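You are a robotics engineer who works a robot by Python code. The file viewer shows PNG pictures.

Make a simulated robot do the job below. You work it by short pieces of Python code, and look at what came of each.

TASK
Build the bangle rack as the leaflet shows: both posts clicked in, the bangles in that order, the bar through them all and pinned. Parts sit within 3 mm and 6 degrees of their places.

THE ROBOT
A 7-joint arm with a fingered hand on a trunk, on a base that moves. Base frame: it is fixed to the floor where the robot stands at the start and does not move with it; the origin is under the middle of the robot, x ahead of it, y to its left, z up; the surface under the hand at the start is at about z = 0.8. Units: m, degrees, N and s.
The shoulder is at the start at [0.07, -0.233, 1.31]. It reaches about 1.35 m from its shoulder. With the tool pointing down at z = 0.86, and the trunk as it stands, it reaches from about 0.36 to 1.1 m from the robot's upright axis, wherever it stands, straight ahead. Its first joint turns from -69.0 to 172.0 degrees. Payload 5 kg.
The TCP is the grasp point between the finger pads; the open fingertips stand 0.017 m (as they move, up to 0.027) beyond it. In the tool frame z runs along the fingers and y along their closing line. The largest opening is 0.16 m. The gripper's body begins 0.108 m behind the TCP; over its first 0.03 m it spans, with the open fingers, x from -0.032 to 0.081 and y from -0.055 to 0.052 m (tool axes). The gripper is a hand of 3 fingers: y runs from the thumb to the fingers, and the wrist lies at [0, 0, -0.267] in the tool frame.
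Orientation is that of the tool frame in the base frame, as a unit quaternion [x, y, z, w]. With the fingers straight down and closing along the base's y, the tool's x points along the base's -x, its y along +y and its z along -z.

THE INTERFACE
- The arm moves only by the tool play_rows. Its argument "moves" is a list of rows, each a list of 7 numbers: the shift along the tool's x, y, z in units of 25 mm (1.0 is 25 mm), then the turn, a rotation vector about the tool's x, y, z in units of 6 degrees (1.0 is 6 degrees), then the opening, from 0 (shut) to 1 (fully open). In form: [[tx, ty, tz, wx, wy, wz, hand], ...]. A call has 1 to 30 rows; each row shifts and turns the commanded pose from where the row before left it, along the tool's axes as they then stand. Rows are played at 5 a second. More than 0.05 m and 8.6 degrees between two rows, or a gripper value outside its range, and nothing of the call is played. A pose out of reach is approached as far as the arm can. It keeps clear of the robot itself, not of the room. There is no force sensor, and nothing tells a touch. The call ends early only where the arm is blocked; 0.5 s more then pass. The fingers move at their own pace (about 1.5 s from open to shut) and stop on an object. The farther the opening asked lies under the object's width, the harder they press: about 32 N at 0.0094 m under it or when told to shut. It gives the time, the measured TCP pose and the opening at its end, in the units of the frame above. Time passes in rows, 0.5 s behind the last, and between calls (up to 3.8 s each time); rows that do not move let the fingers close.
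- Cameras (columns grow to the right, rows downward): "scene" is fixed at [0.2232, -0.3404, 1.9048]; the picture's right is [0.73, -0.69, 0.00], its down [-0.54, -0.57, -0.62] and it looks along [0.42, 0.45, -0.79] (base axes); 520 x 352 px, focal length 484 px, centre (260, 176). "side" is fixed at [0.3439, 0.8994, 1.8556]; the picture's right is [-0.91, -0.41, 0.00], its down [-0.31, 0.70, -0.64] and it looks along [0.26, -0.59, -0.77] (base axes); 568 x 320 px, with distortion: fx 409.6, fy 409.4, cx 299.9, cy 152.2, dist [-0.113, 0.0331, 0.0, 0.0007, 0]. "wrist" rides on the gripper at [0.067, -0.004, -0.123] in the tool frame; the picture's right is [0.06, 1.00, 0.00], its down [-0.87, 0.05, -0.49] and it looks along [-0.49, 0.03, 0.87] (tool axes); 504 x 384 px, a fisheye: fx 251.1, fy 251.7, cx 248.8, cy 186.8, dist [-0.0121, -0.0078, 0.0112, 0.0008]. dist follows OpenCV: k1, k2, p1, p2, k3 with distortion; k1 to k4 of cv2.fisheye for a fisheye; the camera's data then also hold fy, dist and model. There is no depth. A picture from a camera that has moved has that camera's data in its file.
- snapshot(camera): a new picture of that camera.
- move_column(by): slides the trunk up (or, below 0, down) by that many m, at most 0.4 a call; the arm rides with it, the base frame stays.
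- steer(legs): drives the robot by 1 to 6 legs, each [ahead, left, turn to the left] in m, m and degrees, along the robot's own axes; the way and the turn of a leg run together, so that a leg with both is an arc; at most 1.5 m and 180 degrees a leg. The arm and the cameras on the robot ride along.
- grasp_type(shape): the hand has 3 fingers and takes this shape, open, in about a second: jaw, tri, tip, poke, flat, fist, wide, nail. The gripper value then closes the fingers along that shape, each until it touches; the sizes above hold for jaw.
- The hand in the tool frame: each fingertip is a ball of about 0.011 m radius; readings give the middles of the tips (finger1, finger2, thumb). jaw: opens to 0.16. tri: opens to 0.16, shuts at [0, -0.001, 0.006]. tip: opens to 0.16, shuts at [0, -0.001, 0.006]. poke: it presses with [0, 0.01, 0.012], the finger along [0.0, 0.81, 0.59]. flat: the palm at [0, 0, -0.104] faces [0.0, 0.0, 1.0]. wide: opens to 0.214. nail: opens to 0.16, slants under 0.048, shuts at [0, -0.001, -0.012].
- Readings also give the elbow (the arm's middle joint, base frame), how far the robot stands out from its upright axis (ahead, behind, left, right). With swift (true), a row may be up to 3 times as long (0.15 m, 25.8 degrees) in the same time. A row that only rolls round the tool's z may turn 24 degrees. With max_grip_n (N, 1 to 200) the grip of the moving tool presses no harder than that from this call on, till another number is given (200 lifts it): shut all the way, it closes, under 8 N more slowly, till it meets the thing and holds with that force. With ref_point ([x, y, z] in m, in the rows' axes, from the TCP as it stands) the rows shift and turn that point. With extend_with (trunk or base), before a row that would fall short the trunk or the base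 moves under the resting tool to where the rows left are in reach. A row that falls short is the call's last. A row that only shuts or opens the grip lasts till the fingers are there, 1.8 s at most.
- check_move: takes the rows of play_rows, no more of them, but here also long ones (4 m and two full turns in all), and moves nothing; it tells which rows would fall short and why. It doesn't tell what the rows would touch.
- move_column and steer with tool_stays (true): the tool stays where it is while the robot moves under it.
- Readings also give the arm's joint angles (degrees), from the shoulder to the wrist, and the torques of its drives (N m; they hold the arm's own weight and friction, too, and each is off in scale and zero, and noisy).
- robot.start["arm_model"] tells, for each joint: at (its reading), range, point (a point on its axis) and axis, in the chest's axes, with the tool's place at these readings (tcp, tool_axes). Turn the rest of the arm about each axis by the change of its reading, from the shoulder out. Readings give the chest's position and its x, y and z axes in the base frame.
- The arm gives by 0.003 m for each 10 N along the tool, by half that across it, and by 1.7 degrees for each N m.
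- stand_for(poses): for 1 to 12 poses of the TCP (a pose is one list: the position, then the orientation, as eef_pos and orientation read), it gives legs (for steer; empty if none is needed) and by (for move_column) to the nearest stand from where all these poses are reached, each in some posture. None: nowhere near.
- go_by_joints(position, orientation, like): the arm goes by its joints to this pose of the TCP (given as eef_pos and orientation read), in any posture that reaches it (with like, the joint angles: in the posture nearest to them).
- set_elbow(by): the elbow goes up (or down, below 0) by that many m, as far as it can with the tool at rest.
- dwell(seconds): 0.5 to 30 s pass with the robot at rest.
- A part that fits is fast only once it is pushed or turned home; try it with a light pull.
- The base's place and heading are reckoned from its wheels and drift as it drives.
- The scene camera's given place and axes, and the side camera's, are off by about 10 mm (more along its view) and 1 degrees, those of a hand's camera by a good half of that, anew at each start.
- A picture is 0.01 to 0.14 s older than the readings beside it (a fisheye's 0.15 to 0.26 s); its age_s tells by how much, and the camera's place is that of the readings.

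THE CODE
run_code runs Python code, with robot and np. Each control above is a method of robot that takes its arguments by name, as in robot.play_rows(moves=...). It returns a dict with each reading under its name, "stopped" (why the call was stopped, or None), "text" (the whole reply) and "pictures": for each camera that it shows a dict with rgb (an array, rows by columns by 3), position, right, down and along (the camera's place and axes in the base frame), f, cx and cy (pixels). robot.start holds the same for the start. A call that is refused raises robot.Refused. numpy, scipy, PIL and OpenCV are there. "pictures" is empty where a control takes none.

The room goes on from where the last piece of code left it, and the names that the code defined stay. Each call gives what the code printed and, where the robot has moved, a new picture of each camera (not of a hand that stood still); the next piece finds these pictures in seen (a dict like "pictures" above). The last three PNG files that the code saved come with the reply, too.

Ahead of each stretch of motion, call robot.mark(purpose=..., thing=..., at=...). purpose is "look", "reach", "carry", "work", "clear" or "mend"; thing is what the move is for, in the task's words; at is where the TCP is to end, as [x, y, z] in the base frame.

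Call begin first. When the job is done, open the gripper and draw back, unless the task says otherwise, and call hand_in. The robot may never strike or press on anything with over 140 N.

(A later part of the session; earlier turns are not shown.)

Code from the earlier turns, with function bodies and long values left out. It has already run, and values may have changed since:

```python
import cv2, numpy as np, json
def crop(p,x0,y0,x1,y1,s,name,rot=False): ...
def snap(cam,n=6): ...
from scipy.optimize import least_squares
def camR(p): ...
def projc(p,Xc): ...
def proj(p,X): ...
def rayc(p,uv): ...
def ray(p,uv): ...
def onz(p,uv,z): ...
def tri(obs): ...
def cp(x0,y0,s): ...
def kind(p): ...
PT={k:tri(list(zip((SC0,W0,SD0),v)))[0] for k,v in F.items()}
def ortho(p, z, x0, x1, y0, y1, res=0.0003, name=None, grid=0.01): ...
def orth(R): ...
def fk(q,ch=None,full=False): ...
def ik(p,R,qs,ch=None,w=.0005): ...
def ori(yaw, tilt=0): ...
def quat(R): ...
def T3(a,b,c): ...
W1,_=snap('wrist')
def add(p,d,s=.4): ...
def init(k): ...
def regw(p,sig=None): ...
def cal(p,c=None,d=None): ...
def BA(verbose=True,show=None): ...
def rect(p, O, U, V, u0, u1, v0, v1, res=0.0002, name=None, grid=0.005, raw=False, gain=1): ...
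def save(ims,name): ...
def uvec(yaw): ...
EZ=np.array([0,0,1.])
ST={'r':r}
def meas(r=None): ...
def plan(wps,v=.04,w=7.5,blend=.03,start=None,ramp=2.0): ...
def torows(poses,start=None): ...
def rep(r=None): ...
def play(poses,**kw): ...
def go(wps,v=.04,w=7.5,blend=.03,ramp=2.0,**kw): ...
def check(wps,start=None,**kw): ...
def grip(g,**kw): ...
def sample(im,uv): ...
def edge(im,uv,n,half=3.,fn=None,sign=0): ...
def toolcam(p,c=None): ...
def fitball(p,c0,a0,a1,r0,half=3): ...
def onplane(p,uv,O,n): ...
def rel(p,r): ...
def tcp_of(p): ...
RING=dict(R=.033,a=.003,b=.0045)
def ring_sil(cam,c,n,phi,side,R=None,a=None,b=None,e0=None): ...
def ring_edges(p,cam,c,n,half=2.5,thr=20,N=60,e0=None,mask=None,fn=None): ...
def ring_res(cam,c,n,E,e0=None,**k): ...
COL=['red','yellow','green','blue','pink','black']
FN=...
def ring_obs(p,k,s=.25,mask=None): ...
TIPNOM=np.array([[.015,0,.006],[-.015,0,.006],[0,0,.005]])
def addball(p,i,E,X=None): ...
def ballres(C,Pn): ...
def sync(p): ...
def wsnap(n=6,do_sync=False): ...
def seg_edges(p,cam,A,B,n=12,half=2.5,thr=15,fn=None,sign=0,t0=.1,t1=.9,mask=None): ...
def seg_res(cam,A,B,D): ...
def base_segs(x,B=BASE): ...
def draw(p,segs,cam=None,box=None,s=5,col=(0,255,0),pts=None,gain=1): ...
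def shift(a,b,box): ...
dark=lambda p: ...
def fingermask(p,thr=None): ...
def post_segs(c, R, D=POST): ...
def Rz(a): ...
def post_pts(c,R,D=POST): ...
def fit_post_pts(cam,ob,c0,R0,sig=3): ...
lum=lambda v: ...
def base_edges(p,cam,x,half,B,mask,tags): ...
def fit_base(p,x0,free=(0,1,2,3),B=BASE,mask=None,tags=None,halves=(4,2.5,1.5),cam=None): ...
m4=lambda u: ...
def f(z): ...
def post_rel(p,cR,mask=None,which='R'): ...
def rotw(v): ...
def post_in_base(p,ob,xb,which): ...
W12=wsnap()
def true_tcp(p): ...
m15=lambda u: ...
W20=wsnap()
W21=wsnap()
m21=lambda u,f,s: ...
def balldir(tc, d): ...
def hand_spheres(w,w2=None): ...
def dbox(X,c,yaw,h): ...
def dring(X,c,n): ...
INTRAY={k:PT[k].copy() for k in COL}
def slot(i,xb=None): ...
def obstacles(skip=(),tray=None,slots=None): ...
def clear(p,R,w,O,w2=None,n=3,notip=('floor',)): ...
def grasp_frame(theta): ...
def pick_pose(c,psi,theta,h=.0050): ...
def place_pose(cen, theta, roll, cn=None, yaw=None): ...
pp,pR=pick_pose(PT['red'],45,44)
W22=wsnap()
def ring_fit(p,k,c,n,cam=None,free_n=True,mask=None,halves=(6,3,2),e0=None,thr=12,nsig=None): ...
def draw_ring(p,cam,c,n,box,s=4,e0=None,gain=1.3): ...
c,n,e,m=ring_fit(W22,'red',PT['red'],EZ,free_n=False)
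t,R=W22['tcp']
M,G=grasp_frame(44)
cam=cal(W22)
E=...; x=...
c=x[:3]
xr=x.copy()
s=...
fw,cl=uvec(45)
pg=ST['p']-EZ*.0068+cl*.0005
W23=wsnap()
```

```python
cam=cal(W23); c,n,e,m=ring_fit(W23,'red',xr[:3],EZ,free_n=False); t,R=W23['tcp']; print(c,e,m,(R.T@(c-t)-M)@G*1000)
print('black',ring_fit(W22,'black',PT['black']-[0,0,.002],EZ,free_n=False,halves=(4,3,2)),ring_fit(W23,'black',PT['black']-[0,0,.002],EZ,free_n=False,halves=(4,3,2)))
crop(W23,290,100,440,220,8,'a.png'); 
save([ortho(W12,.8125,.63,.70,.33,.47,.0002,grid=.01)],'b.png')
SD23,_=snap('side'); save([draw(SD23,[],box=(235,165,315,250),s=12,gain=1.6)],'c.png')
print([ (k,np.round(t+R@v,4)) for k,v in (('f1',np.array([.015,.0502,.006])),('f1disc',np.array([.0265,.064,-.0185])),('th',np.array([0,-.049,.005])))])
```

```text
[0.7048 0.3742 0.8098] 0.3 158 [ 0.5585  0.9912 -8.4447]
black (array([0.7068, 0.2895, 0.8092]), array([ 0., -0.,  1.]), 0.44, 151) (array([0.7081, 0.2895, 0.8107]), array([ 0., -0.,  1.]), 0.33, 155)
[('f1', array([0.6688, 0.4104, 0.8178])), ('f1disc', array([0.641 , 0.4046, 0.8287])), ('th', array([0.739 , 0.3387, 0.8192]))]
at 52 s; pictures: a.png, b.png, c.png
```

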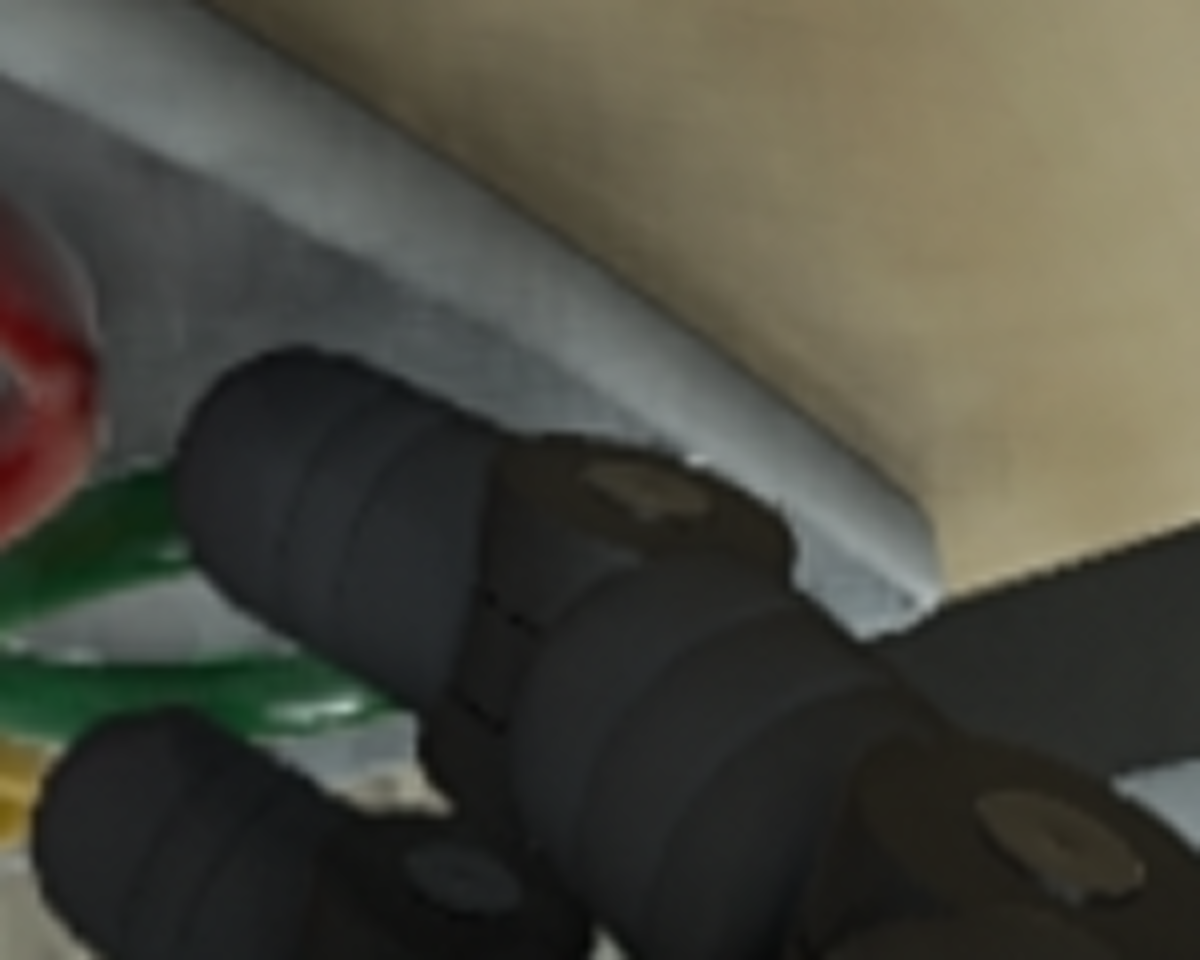

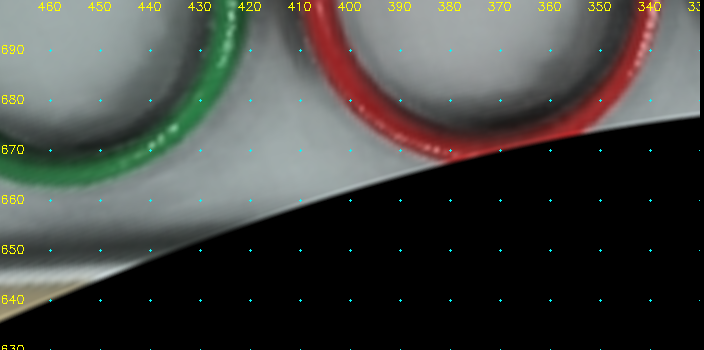

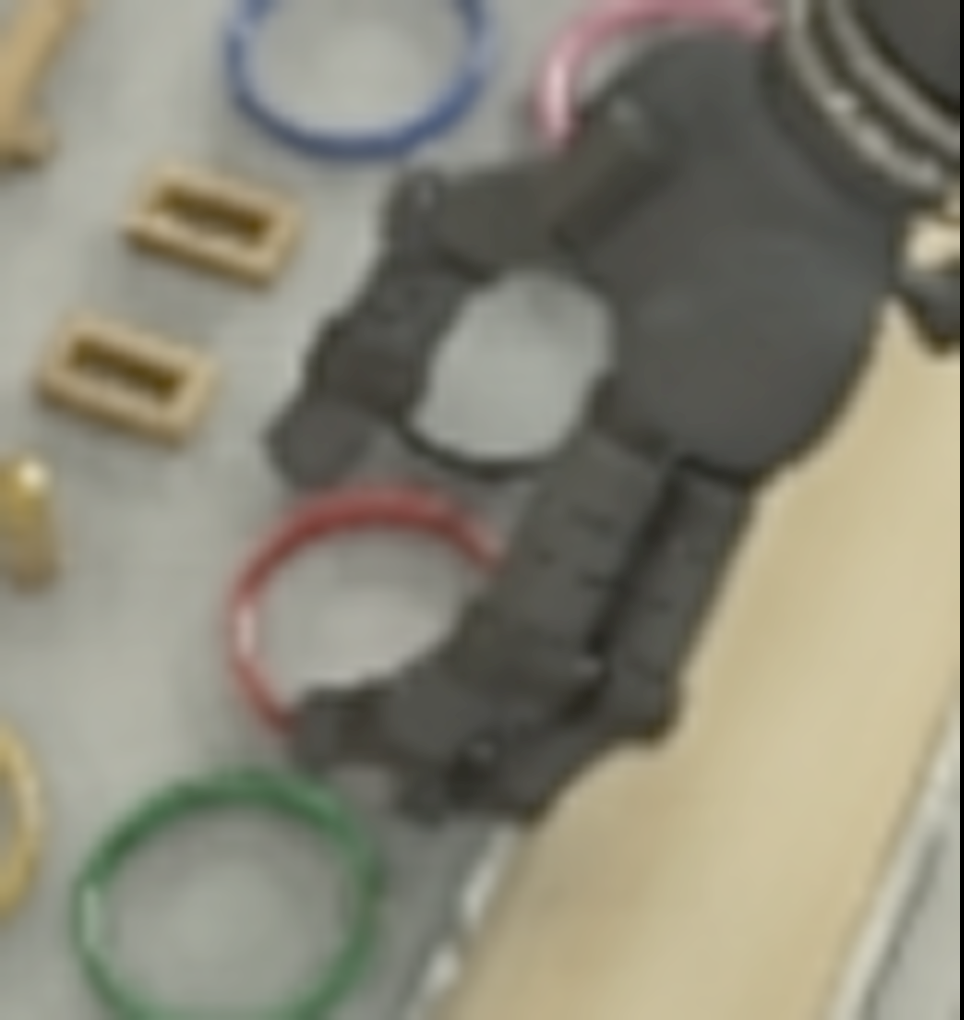

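```python
robot.mark(purpose='reach',thing='red bangle',at=[.705,.374,.8275])
p0=ST['p'].copy()
play([(p0+EZ*.0025,ST['R'],.06/.16),(p0+EZ*.0045,ST['R'],.06/.16)]+[(p0+EZ*.0045,ST['R'],.06/.16)]*3,max_grip_n=10)
W24=wsnap()
def inhand(p,k,c0,n0,**kw):
    tc=toolcam(p); c,n,e,m=ring_fit(p,k,c0,n0,cam=tc,e0=np.array([0,1.,0]),**kw)
    print('ring in hand: from pinch',np.round((c-M)@G*1000,1),'normal',np.round(np.degrees(n@G)[:2],1),'fit',e,m); return c,n
c,n=inhand(W24,'red',M-G[:,2]*.0085,G[:,2])
save([draw_ring(W24,toolcam(W24),c,n,(110,90,400,230),e0=np.array([0,1.,0]))],'a.png')
```

```text
t 53.9 tcp [0.7038 0.3758 0.8278] err mm [-0.3  0.4  1. ] deg [0.49 0.16 0.16] w 0.0605 stop None
   q [87.2, 25.3, -116.7, 117.3, -24.8, -41.0, 33.0] tq [48.23, 3.17, 7.85, 6.18, 0.68, -1.34, -0.07] tips [[0.0149, 0.0459, 0.0069], [-0.0154, 0.0394, 0.0069], [0.0003, -0.0407, 0.0048]] chest z 1.3094
  cam-tcp [0.7036 0.3743 0.828 ] err [-0.5 -1.   1.1] [0.44 0.12 0.17]
ring in hand: from pinch [-0.2  3.9 -8.3] normal [0.2 0.7] fit 0.29 159
at 54 s; pictures: scene, wrist, side, a.png
```

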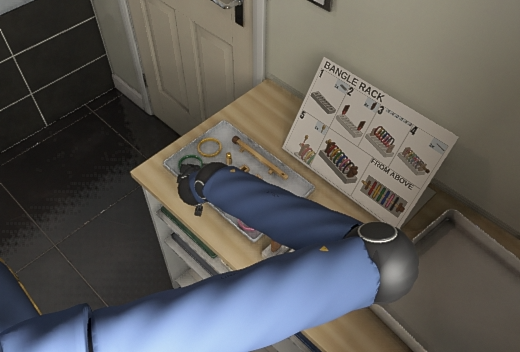

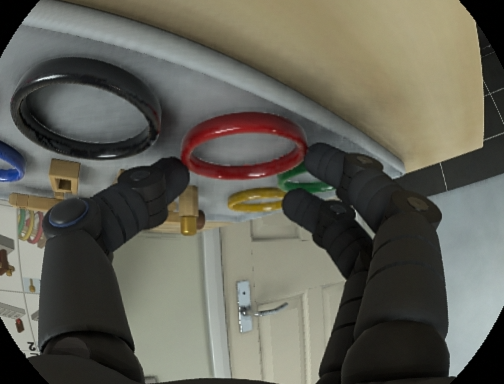

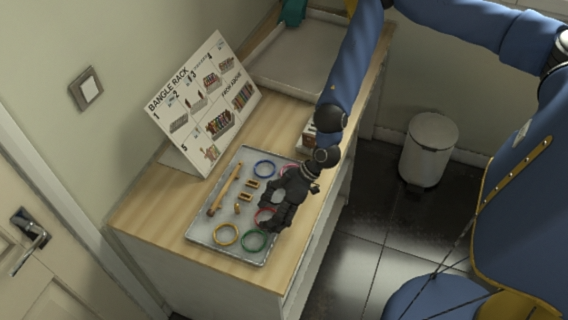

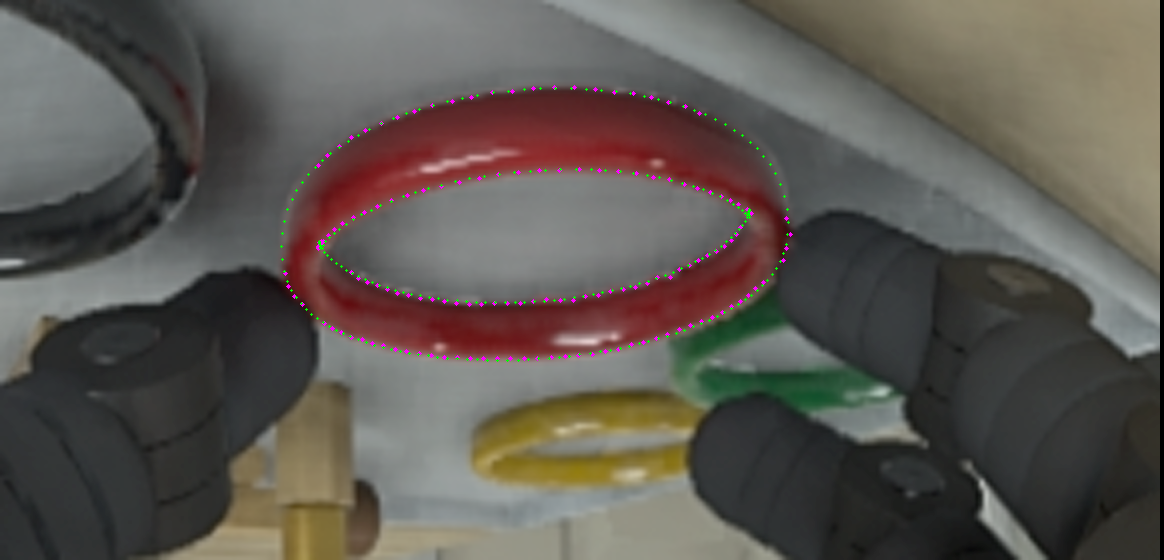

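```python
robot.mark(purpose='carry',thing='red bangle',at=(ST['p']+EZ*.02).tolist())
go([(ST['p']+EZ*.02,None,None)],v=.008)
W25=wsnap(); c,n=inhand(W25,'red',c,n)
save([draw_ring(W25,toolcam(W25),c,n,(110,70,400,230),e0=np.array([0,1.,0]))],'a.png')
```

```text
t 55.3 tcp [0.7041 0.3749 0.8453] err mm [-0.  -0.5 -1.5] deg [0.17 0.1  0.01] w 0.0592 stop None
   q [89.0, 25.3, -116.0, 118.5, -27.2, -40.7, 35.5] tq [50.92, 0.84, 11.12, 7.46, 2.05, -1.11, 0.01] tips [[0.0145, 0.0399, 0.0064], [-0.0153, 0.0407, 0.0056], [-0.0003, -0.042, 0.0046]] chest z 1.306
  cam-tcp [0.7055 0.3756 0.8446] err [ 1.4  0.2 -2.2] [ 0.2  -0.03  0.18]
ring in hand: from pinch [-4.4  5.  -5.8] normal [ 3.6 -1.4] fit 0.02 6
at 55 s; pictures: scene, wrist, side, a.png
```

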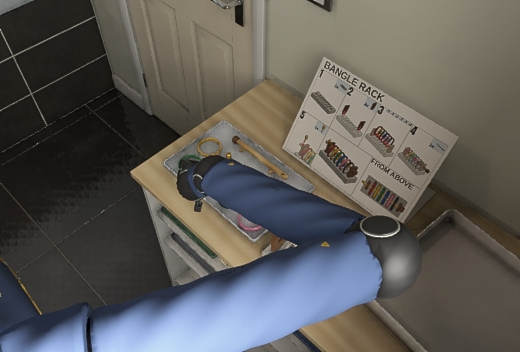

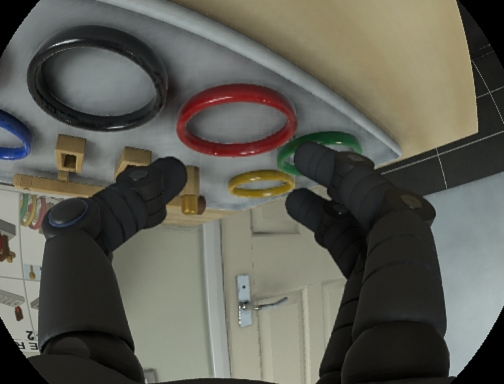

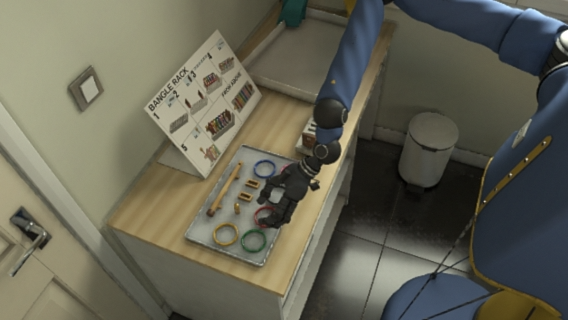

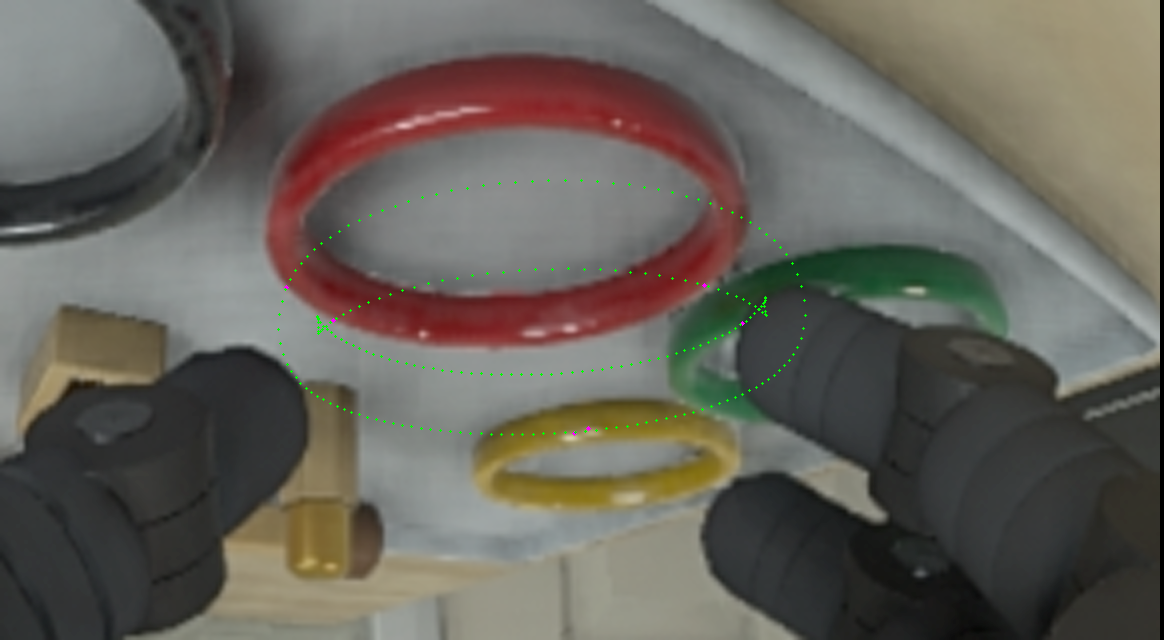

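```python
for k in('red','black','green','yellow'): print(k,ring_fit(W25,k,PT[k]-[0,0,.002],EZ,free_n=False,halves=(5,3,2),mask=lambda u,f,s:u[0]>292 and u[1]>140),PT[k])
ux,uy=uvec(3.2)
save([rect(W1,[.776,.336,.811],-uy,ux,-.205,.205,-.135,.135,.00033,grid=.01)],'a.png')
save([rect(W20,[.776,.336,.811],-uy,ux,0.05,.205,-.135,.0,.00016,grid=.005)],'b.png')
O=np.array([.776,.336,.8])-ux*.1245
save([rect(W23,O,-uy,EZ,-.09,.09,-.005,.025,.00015,grid=.005,gain=1.4)],'c.png')
```

```text
red (array([0.7037, 0.3741, 0.8097]), array([-0.,  0.,  1.]), 0.24, 173) [0.7034 0.3737 0.8108]
black (array([0.7084, 0.2906, 0.8102]), array([0., 0., 1.]), 0.25, 152) [0.7082 0.2901 0.8106]
green (array([0.7007, 0.4603, 0.8085]), array([0., 0., 1.]), 0.27, 56) [0.699  0.4577 0.8108]
yellow (array([0.7882, 0.4774, 0.8076]), array([-0., -0.,  1.]), 0.22, 145) [0.7828 0.4728 0.811 ]
at 55 s; pictures: a.png, b.png, c.png
```

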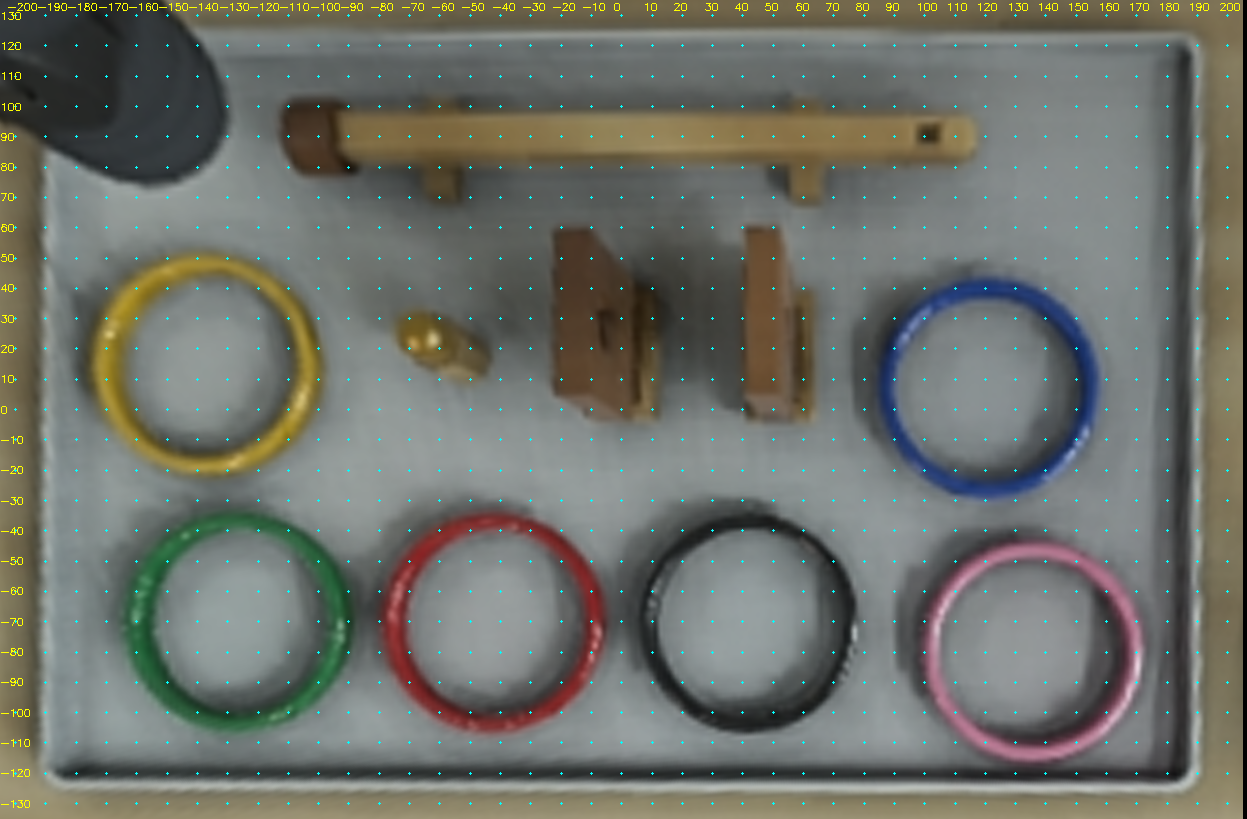

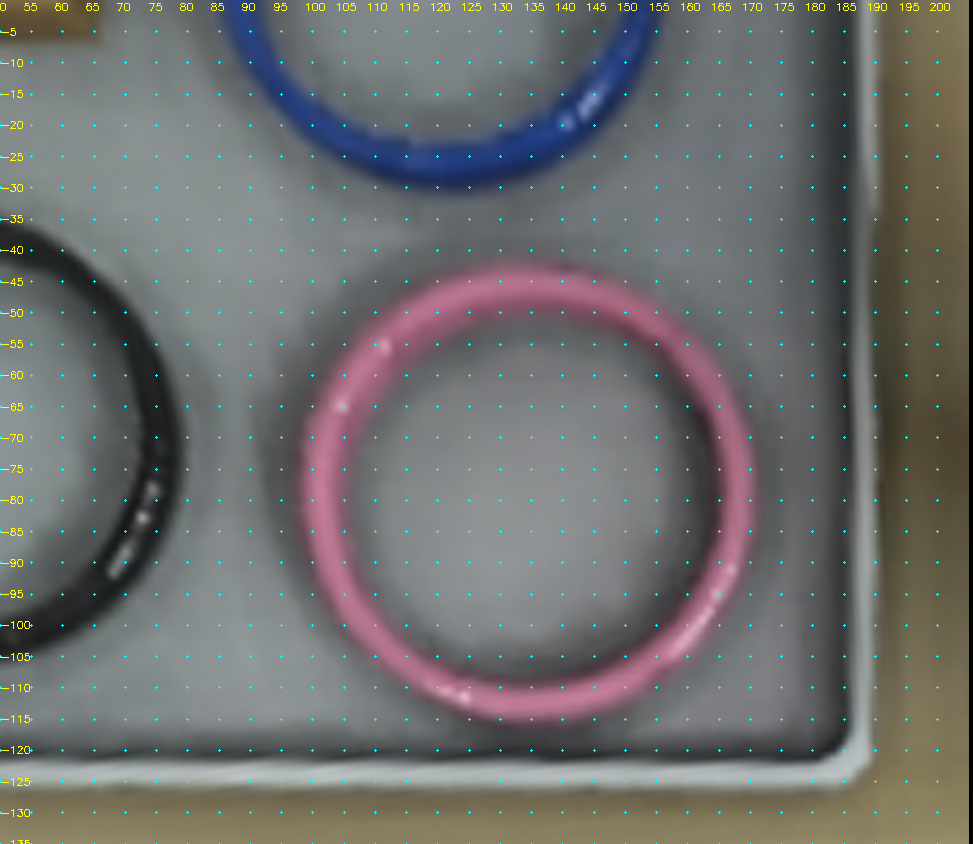

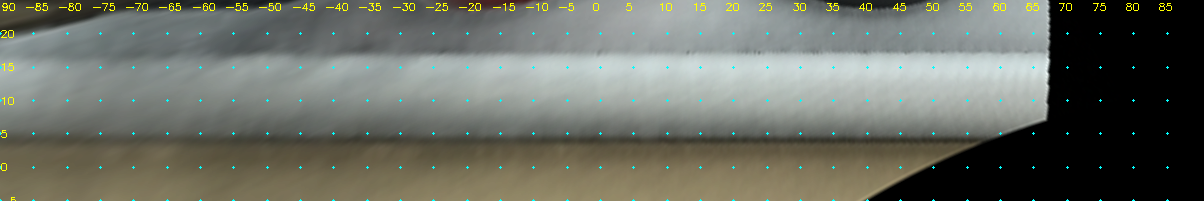

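```python
ZT=.805
for k in COL: INTRAY[k]=np.r_[PT[k][:2]+[.0004,.0004],.8101]
def hand_spheres(w,w2=None):
    out=[]
    def itp(w,tab): return np.array([np.interp(w,[.0,.028,.092,.16],[t[i] for t in tab]) for i in range(len(tab[0]))])/1000
    FT=[(11,6,30,-13,50,-48),(24.3,6,41,-15,56,-52),(54.7,6,68,-19,68.6,-61),(90.5,6,83.4,-23.6,68.5,-60.6)]
    TT=[(-12,5,-27,-18,-57,-50),(-26.4,5,-37.7,-20,-61.7,-53.5),(-59.5,5,-62.7,-21,-72.5,-62),(-91.5,5,-87,-20.5,-70,-57)]
    for nm,x,tab,r,yb,ww in(('f1',.015,FT,.0098,.045,w),('f2',-.015,FT,.0098,.045,w if w2 is None else w2),('th',0,TT,.011,-.043,w)):
        v=itp(ww,tab); J=[np.array([x,v[0],v[1]]),np.array([x,v[2],v[3]]),np.array([x,v[4],v[5]]),np.array([x,yb,-.115])]
        out.append((nm+'tip',J[0],r)); a=J[0]-J[1]; a/=np.linalg.norm(a); d=np.array([0,a[2],-a[1]])*np.sign(yb)
        for s in(-1,1): out.append((nm+'tipnail',J[0]+r*(a+d)+[s*.005,0,0],0))
        for k in range(3):
            for t in np.linspace(0,1,7)[1:]: out.append((nm,J[k]+(J[k+1]-J[k])*t,r+.0002+.0012*k))
    for x in np.linspace(-.035,.035,5):
        for y in np.linspace(-.057,.057,9):
            for z in(-.104,-.135,-.167): out.append(('palm',np.array([x,y,z]),0))
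    for x,z in((.045,-.115),(.06,-.108),(.081,-.115),(.081,-.14)):
        for y in(-.018,-.004,.010): out.append(('cam',np.array([x,y,z]),.001))
    out.append(('wrist',np.array([0,0,-.2]),.04)); out.append(('wrist',np.array([0,0,-.267]),.055))
    return [o[0] for o in out],np.array([o[1] for o in out]),np.array([o[2] for o in out])
_ob=obstacles
def obstacles(skip=(),tray=None,slots=None):
    O=_ob(skip,tray,slots); tc_=np.array([.7763,.3365,.8085])
    O['rim']=lambda X:np.maximum(dbox(X,tc_,3.2,np.array([.1255,.1905,.0063])),-dbox(X,tc_,3.2,np.array([.1215,.1862,.2])))
    return O
def clear(p,R,w,O,w2=None,n=3,notip=('floor',),HS={}):
    key=(round(w,4),w2)
    if key not in HS: HS[key]=hand_spheres(w,w2)
    nm,C,r=HS[key]; X=p+C@R.T; res=[]; tip=np.array([('tip' in a) for a in nm])
    for k,f in O.items():
        d=f(X)-r
        if k in notip: d=np.where(tip,1,d)
        i=np.argmin(d); res.append((round(float(d[i])*1000,1),k,nm[i]))
    return sorted(res)[:n]
t,R=W23['tcp']; print('at the stop',clear(t+[0,0,.0003],R,.082,obstacles(tray=COL[1:]),notip=()))
TH=np.array([0,-.0455,.0051]); F1=np.array([.015,.0430,.0062])
def hmin(theta):
    M,G=grasp_frame(theta); nm,C,r=hand_spheres(.066); return -(((C-M)@G[:,2])-r)[[('tip' in a) for a in nm]].min()
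def grasp_frame(theta):
    a=(F1-TH)/np.linalg.norm(F1-TH); b=EZ-a*a[2]; b/=np.linalg.norm(b); c=np.cross(a,b); th=np.radians(theta)
    d=np.cos(th)*b+np.sin(th)*c+a*.0003/.09; d/=np.linalg.norm(d); a=a-d*(a@d); a/=np.linalg.norm(a)
    return (F1+TH)/2+a*.0006,np.c_[np.cross(a,-d),a,-d]
print([(th,round(hmin(th)*1000,1)) for th in(30,44,50,55,58,62,66)])
left=list(COL)
for k in COL:
    left.remove(k); O=obstacles(tray=left); O.pop('floor'); print(k)
    for th,w in((35,.076),(44,.076),(58,.076)):
        best=max((clear(*pick_pose(INTRAY[k],psi,th,hmin(th)-.0051),w,O,n=2),psi) for psi in range(-20,110,3)); print('   in place',th,best)
    res=[]
    for dx in np.arange(-.03,.041,.005):
        for dy in np.arange(-.03,.031,.005):
            c=INTRAY[k]+[dx,dy,0]; ph=np.linspace(0,6.28,24); X=c+.0361*np.c_[np.cos(ph),np.sin(ph),0*ph]
            if min(f(X).min() for f in O.values())<.001: continue
            for psi in range(0,91,10):
                cl=clear(*pick_pose(c,psi,58,hmin(58)-.0051),.067,O,n=1)[0]
                if cl[0]>1.5: res.append((round(np.hypot(dx,dy)*1000),round(dx*1000),round(dy*1000),psi,cl))
    for r_ in sorted(res)[:4]: print('   slid',r_)
```

```text
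at the stop [(0.4, 'floor', 'f1tipnail'), (1.5, 'rim', 'f1'), (5.3, 'black', 'th')]
[(30, np.float64(14.6)), (44, np.float64(13.8)), (50, np.float64(13.3)), (55, np.float64(12.7)), (58, np.float64(12.3)), (62, np.float64(11.7)), (66, np.float64(11.1))]
red
   in place 35 ([(4.6, 'rim', 'f1'), (5.9, 'black', 'th')], 43)
   in place 44 ([(3.7, 'rim', 'f1'), (4.0, 'black', 'th')], 43)
   in place 58 ([(0.4, 'rim', 'f1'), (0.7, 'black', 'th')], 46)
   slid (5, 0, 5, 40, (1.6, 'green', 'f1tipnail'))
   slid (5, 5, 0, 50, (2.1, 'rim', 'f1'))
   slid (7, 5, -5, 50, (2.0, 'rim', 'f1'))
   slid (7, 5, 5, 50, (2.1, 'rim', 'f1'))
yellow
   in place 35 ([(6.0, 'bar', 'thtipnail'), (7.0, 'rim', 'f1tipnail')], 52)
   in place 44 ([(5.4, 'bar', 'thtip'), (9.6, 'rim', 'f1tipnail')], 58)
   in place 58 ([(1.2, 'green', 'f1'), (2.6, 'bar', 'th')], 67)
   slid (5, 0, 5, 70, (2.1, 'green', 'f1'))
   slid (10, 0, 10, 70, (3.8, 'green', 'f1'))
   slid (11, -5, 10, 70, (2.1, 'green', 'f1'))
   slid (11, 5, -10, 60, (2.8, 'bar', 'thtipnail'))
green
   in place 35 ([(6.2, 'rim', 'f1'), (43.9, 'pin', 'thtipnail')], 37)
   in place 44 ([(6.8, 'rim', 'f1'), (44.4, 'pin', 'thtipnail')], 34)
   in place 58 ([(3.6, 'rim', 'f1'), (45.6, 'black', 'th')], 28)
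   slid (0, 0, 0, 20, (2.9, 'rim', 'f1'))
   slid (0, 0, 0, 30, (4.5, 'rim', 'f1'))
   slid (0, 0, 0, 40, (2.1, 'rim', 'f1'))
   slid (5, -5, 0, 20, (2.6, 'rim', 'f1'))
blue
   in place 35 ([(12.8, 'rim', 'th'), (13.2, 'pink', 'f1')], 61)
   in place 44 ([(6.5, 'rim', 'th'), (6.8, 'postL', 'cam')], 49)
   in place 58 ([(0.9, 'postL', 'palm'), (1.4, 'rim', 'th')], 46)
   slid (0, 0, 0, 30, (1.6, 'rim', 'cam'))
   slid (5, -5, 0, 10, (1.9, 'rim', 'th'))
   slid (5, -5, 0, 30, (1.6, 'rim', 'cam'))
   slid (5, 0, 5, 30, (1.6, 'rim', 'cam'))
pink
   in place 35 ([(-1.4, 'rim', 'f1'), (11.0, 'postL', 'palm')], 46)
   in place 44 ([(-2.3, 'rim', 'f1'), (1.9, 'postL', 'palm')], 46)
   in place 58 ([(-4.9, 'postL', 'th'), (-4.4, 'rim', 'th')], 46)
   slid (36, -20, -30, 0, (2.1, 'rim', 'f1'))
black
   in place 35 ([(20.7, 'rim', 'f1'), (34.4, 'stand0.34', 'f2tipnail')], 7)
   in place 44 ([(17.3, 'rim', 'f1'), (40.4, 'stand0.34', 'f2tipnail')], 10)
   in place 58 ([(10.3, 'rim', 'f1'), (49.8, 'stand0.34', 'f2tipnail')], 13)
   slid (0, 0, 0, 0, (7.9, 'rim', 'th'))
   slid (0, 0, 0, 10, (9.4, 'rim', 'f1'))
   slid (0, 0, 0, 20, (7.0, 'rim', 'f1'))
   slid (0, 0, 0, 30, (4.5, 'rim', 'f1'))
at 55 s; pictures: none, as the robot has not moved
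```

```python
THETA=56; M,G=grasp_frame(THETA); H0=hmin(THETA)-.0051
INTRAY['red']=np.array([.7037,.3741,.8099])
pp,pR=pick_pose(INTRAY['red'],46,THETA,H0); print(H0,clear(pp,pR,.076,obstacles(tray=COL[1:])))
robot.mark(purpose='mend',thing='red bangle',at=pp.tolist())
go([(pp+EZ*.013,pR,.077/.16,.012),(pp+EZ*.002,None,None,.005)],blend=.004,w=5)
W26=wsnap()
def ring_edges(p,cam,c,n,half=2.5,thr=20,N=60,e0=None,mask=None,fn=None):
    out=[]; phi=np.linspace(0,2*np.pi,N,endpoint=False); H,Wd=p['rgb'].shape[:2]
    # rendered outline of the model, to drop hidden parts of the silhouette
    pf=np.linspace(0,2*np.pi,121); sc_=4; im=np.zeros((H*sc_,Wd*sc_),np.uint8)
    U=[(ring_sil(cam,c,n,pf,s,e0=e0)[0]+.5)*sc_-.5 for s in(1,-1)]
    for i in range(120): cv2.fillConvexPoly(im,cv2.convexHull(np.round([U[0][i],U[0][i+1],U[1][i+1],U[1][i]]).astype(np.int32)),1)
    for side in(1,-1):
        uv,nn=ring_sil(cam,c,n,phi,side,e0=e0)
        for f,u,m in zip(phi,uv,nn):
            if not(8<u[0]<Wd-9 and 8<u[1]<H-9): continue
            if any(im[tuple(np.round((u+m*d+.5)*sc_-.5).astype(int)[::-1])] for d in(1.,2.5)): continue
            if mask is not None and mask(u,f,side): continue
            e,g=edge(p['rgb'],u,m,half,fn=fn,sign=-1 if fn else 0)
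            if e is not None and g>thr: out.append((f,side,*e))
    return np.array(out)
FN['red']=lambda v:v[...,0]*.8-v[...,1]
def ontray(p,k,**kw):
    c,n,e,m=ring_fit(p,k,INTRAY[k],EZ,free_n=False,**kw); t,R=p['tcp']; d=(R.T@(c-t)-M)@G
    print(k,'at',c,'from pinch',np.round(d*1000,1),'normal',np.round(np.degrees(G.T@R.T@n)[:2],1),'fit',e,m); return c,d
c,d=ontray(W26,'red'); save([draw_ring(W26,cal(W26),c,EZ,(110,90,400,230))],'a.png')
```

```text
0.007461505471213296 [(0.7, 'rim', 'f1'), (1.4, 'black', 'th'), (2.8, 'floor', 'th')]
t 57.1 tcp [0.7036 0.372  0.8283] err mm [-0.3 -1.3 -0.5] deg [ 0.25  0.06 -0.16] w 0.0765 stop None
   q [80.7, 30.6, -119.5, 118.6, 1.7, -43.4, 9.2] tq [47.11, 2.57, 10.1, 10.22, 2.62, -0.43, 0.01] tips [[0.0148, 0.0496, 0.0067], [-0.0152, 0.0495, 0.0069], [-0.0005, -0.0501, 0.0049]] chest z 1.3099
  cam-tcp [0.7029 0.3729 0.829 ] err [-1.  -0.4  0.2] [ 0.27 -0.04  0.19]
red at [0.7043 0.3749 0.8098] from pinch [ 1.9 -0.4 -9.8] normal [0.2 0.2] fit 0.26 116
at 57 s; pictures: scene, wrist, side, a.png
```

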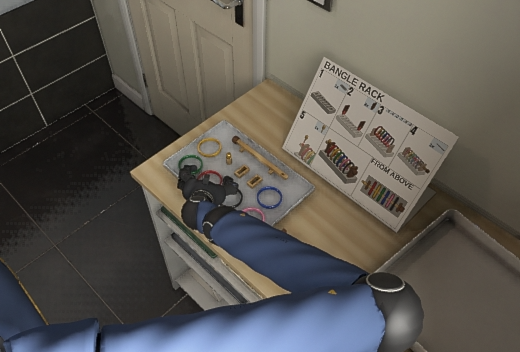

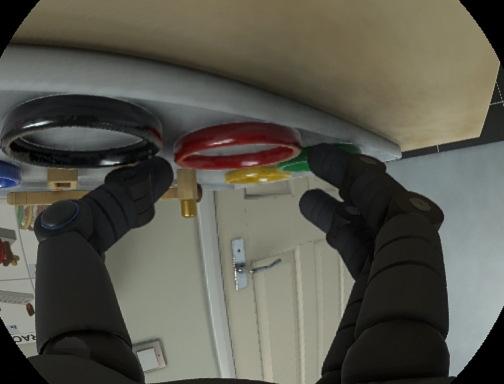

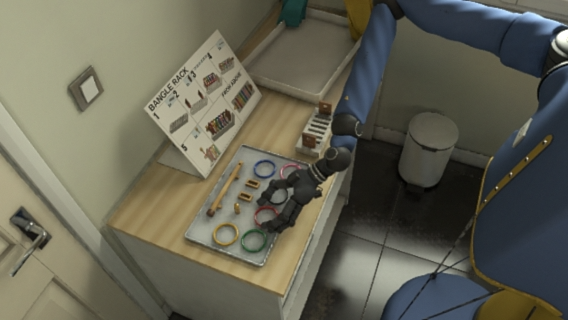

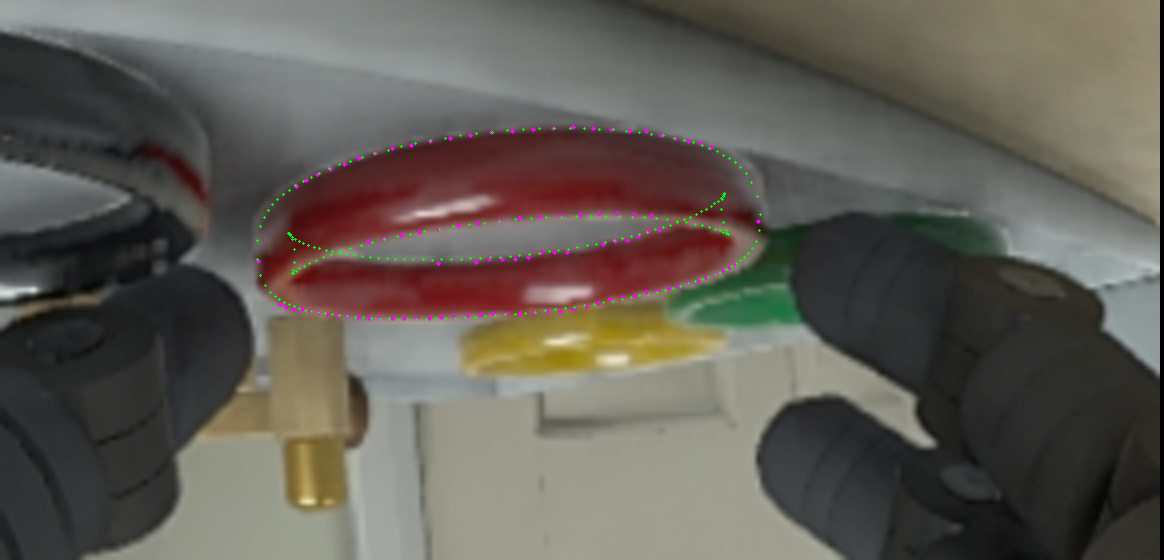

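```python
fw,cl=uvec(46); pg=ST['p']+fw*.0012-cl*.0004-EZ*.0035
robot.mark(purpose='reach',thing='red bangle',at=pg.tolist())
go([(pg,None,.069/.16)],v=.002,max_grip_n=14)
grip(.053/.16)
W27=wsnap(); c,n=inhand(W27,'red',M-G[:,2]*.007,G[:,2],nsig=.02)
save([draw_ring(W27,toolcam(W27),c,n,(110,90,400,230),e0=np.array([0,1.,0]))],'a.png')
```

```text
t 58.8 tcp [0.7025 0.373  0.8266] err mm [-2.5 -0.9  1.3] deg [ 0.11 -0.44 -0.07] w 0.068 stop None
   q [80.5, 30.3, -119.5, 118.4, 2.1, -43.8, 8.5] tq [43.79, 3.3, 6.29, 7.07, 0.85, -1.04, 0.19] tips [[0.0156, 0.0457, 0.0057], [-0.0149, 0.0449, 0.0059], [0.0001, -0.0454, 0.0056]] chest z 1.3101
t 59.7 tcp [0.7049 0.3721 0.8264] err mm [-0.1 -1.8  1.1] deg [ 0.04 -0.4  -0.25] w 0.0603 stop None
   q [80.5, 30.4, -119.5, 118.3, 2.1, -43.7, 8.6] tq [42.21, 0.7, 7.15, 10.19, 0.94, 0.19, 0.17] tips [[0.0146, 0.0449, 0.0062], [-0.015, 0.0337, 0.0055], [-0.0003, -0.0415, 0.0043]] chest z 1.3101
  cam-tcp [0.7052 0.3713 0.8263] err [ 0.2 -2.6  1. ] [-0.03 -0.52 -0.02]
ring in hand: from pinch [ 2.9  0.3 -8.2] normal [-0.1 -0.3] fit 0.33 112
at 60 s; pictures: scene, wrist, side, a.png
```

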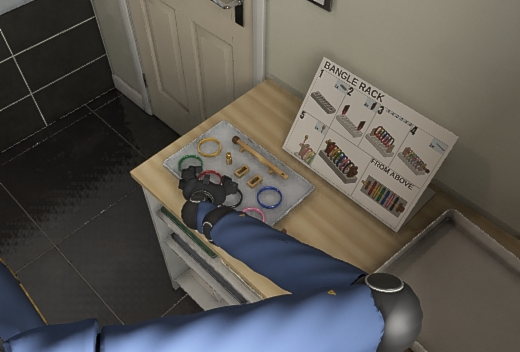

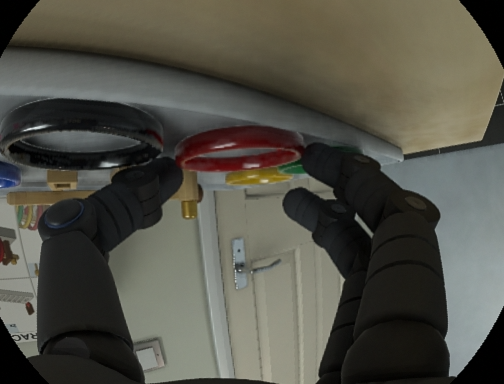

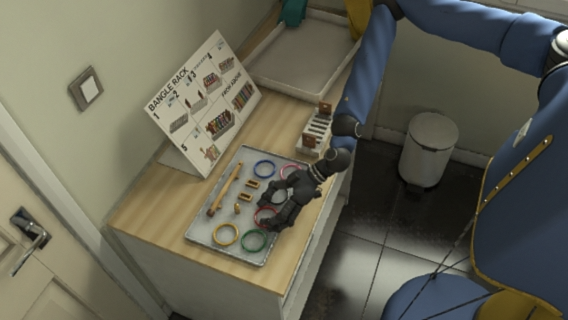

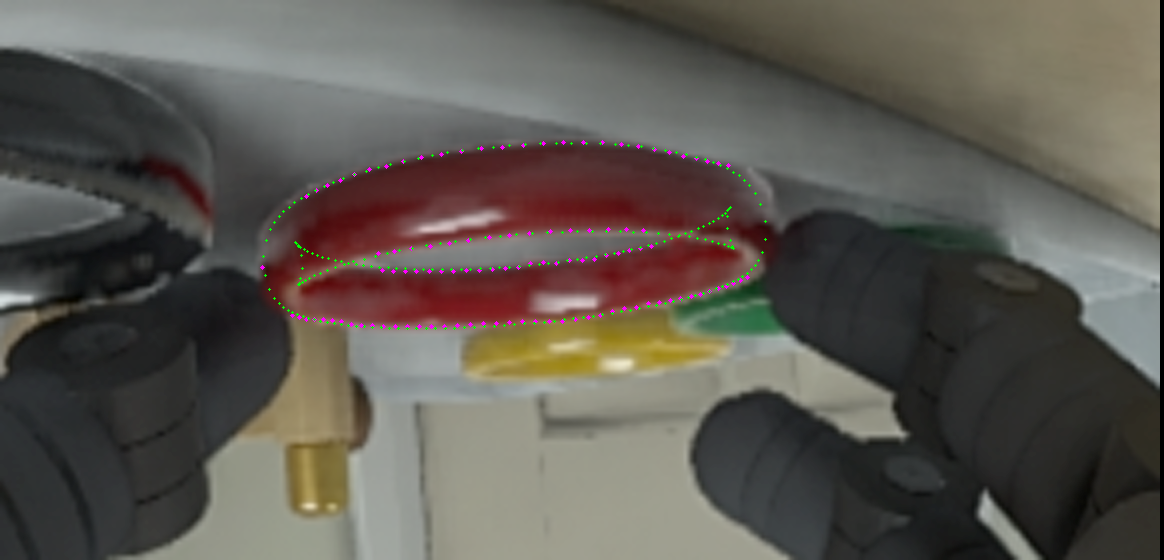

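```python
p0=ST['p'].copy(); robot.mark(purpose='carry',thing='red bangle',at=(p0+EZ*.012).tolist())
play([(p0+EZ*z/1000,ST['R'],ST['g']) for z in(.8,1.5,2,2.5,3,4,6,9,12)])
W28=wsnap()
save([draw(W28,[],box=(110,70,400,230),s=4,gain=1.3)],'a.png')
```

```text
t 62.0 tcp [0.7034 0.3719 0.8351] err mm [-1.6 -2.  -2.2] deg [0.22 0.14 0.11] w 0.0457 stop None
   q [81.3, 30.7, -119.2, 119.0, 0.8, -43.4, 10.0] tq [48.3, 1.8, 10.79, 10.5, 2.82, -0.43, -0.02] tips [[0.0146, 0.0342, 0.005], [-0.0149, 0.0306, 0.0054], [0.0, -0.0336, 0.0043]] chest z 1.3106
  cam-tcp [0.7042 0.3728 0.8374] err [-0.8 -1.1  0.1] [0.2  0.05 0.09]
at 62 s; pictures: scene, wrist, side, a.png
```

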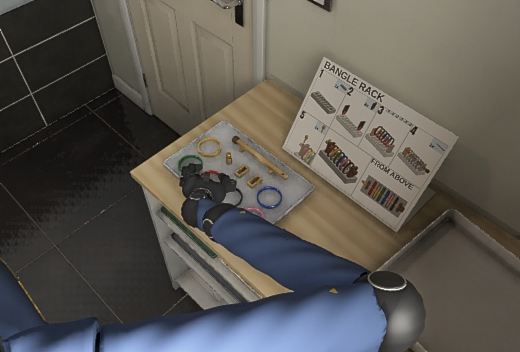

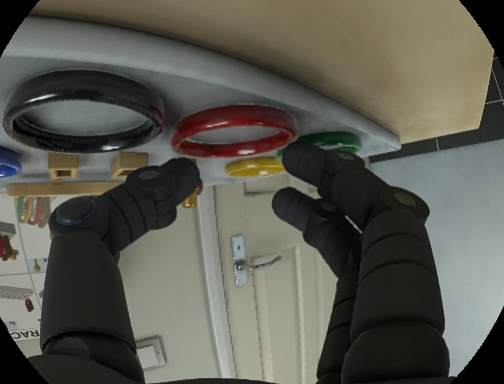

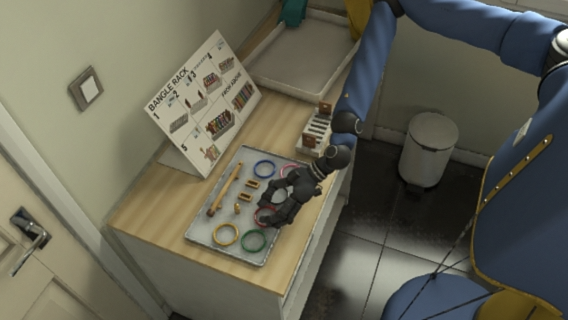

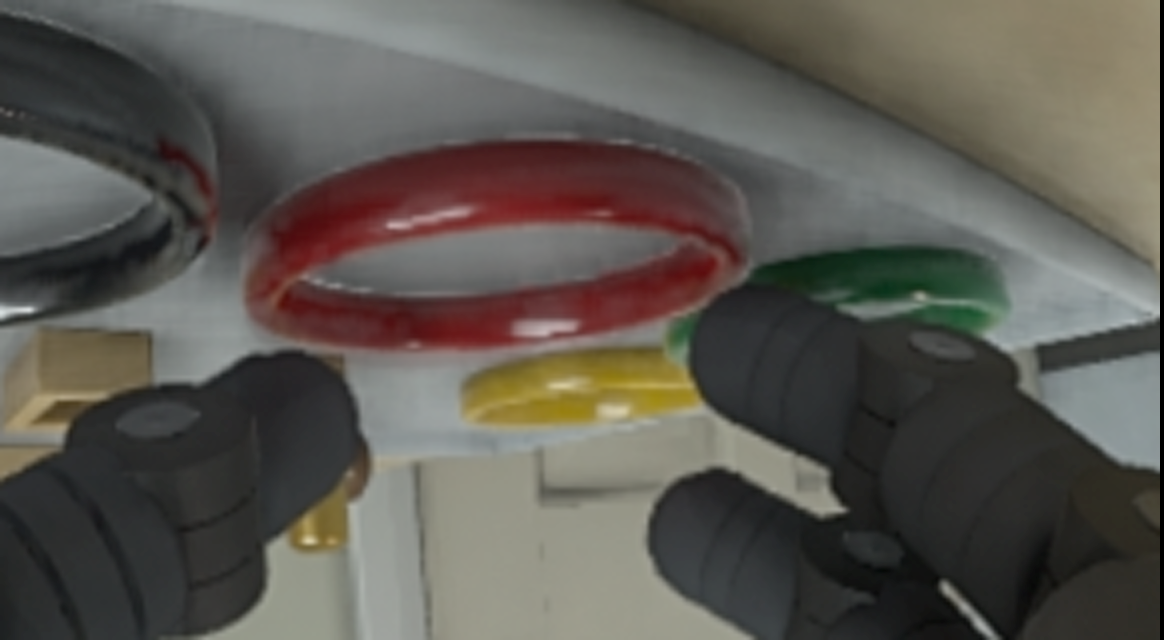

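```python
print(ontray(W28,'red')); INTRAY['red'][:2]=ring_fit(W28,'red',INTRAY['red'],EZ,free_n=False)[0][:2]
ST['p'],ST['R']=W28['tcp']
hov=np.array([.735,.372,.885])
robot.mark(purpose='mend',thing='red bangle',at=hov.tolist())
go([(ST['p']+[0,0,.025],None,.6),(hov,ori(84),1.0)],blend=.015)
r=robot.grasp_type(shape='nail'); ST['r']=r; ST['g']=1.0; rep(r)
robot.mark(purpose='reach',thing='red bangle',at=[.737,.371,.865])
go([(hov-EZ*.012,None,.068/.16)])
W29=wsnap(); SD29,_=snap('side'); save([draw(SD29,[],box=(205,130,305,240),s=9,gain=1.6)],'a.png'); save([draw(W29,[],box=(20,60,480,384),s=2.6,gain=1.6)],'b.png')
```

```text
red at [0.7056 0.3731 0.81  ] from pinch [  0.6  -1.6 -18. ] normal [0.1 0.2] fit 0.28 123
(array([0.7056, 0.3731, 0.81  ]), array([ 0.0006, -0.0016, -0.018 ]))
t 65.3 tcp [0.735  0.3718 0.8843] err mm [ 0.  -0.2 -0.7] deg [ 0.41  0.06 -0.16] w 0.1599 stop None
   q [107.4, 2.4, -123.1, 93.8, -56.4, 15.2, 7.1] tq [56.62, 4.51, 8.94, -0.23, -0.19, -0.55, 0.0] tips [[0.015, 0.0912, 0.006], [-0.0155, 0.0911, 0.0071], [-0.0005, -0.0927, 0.0044]] chest z 1.3105
t 66.2 tcp [0.7351 0.3721 0.8843] err mm [ 0.1  0.1 -0.7] deg [ 0.32 -0.02 -0.16] w 0.1599 stop None
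   q [107.5, 2.3, -123.1, 93.8, -56.4, 15.1, 7.2] tq [55.84, 5.06, 9.04, -0.69, -0.17, -0.52, -0.01] tips [[0.015, 0.0912, 0.006], [-0.0155, 0.0911, 0.0071], [-0.0005, -0.0927, 0.0044]] chest z 1.3105
t 68.9 tcp [0.7348 0.3708 0.8708] err mm [-0.2 -1.2 -2.2] deg [ 0.32 -0.02 -0.16] w 0.0681 stop None
   q [106.5, 2.2, -123.5, 93.4, -56.1, 14.3, 7.1] tq [56.14, 4.82, 9.0, -0.13, -0.12, -0.53, -0.03] tips [[0.0142, 0.0436, 0.0028], [-0.0145, 0.0438, 0.0046], [-0.0011, -0.0464, 0.0024]] chest z 1.3105
  cam-tcp [0.7352 0.3727 0.8701] err [ 0.2  0.7 -2.9] [ 0.3   0.08 -0.05]
at 69 s; pictures: scene, wrist, side, a.png, b.png
```

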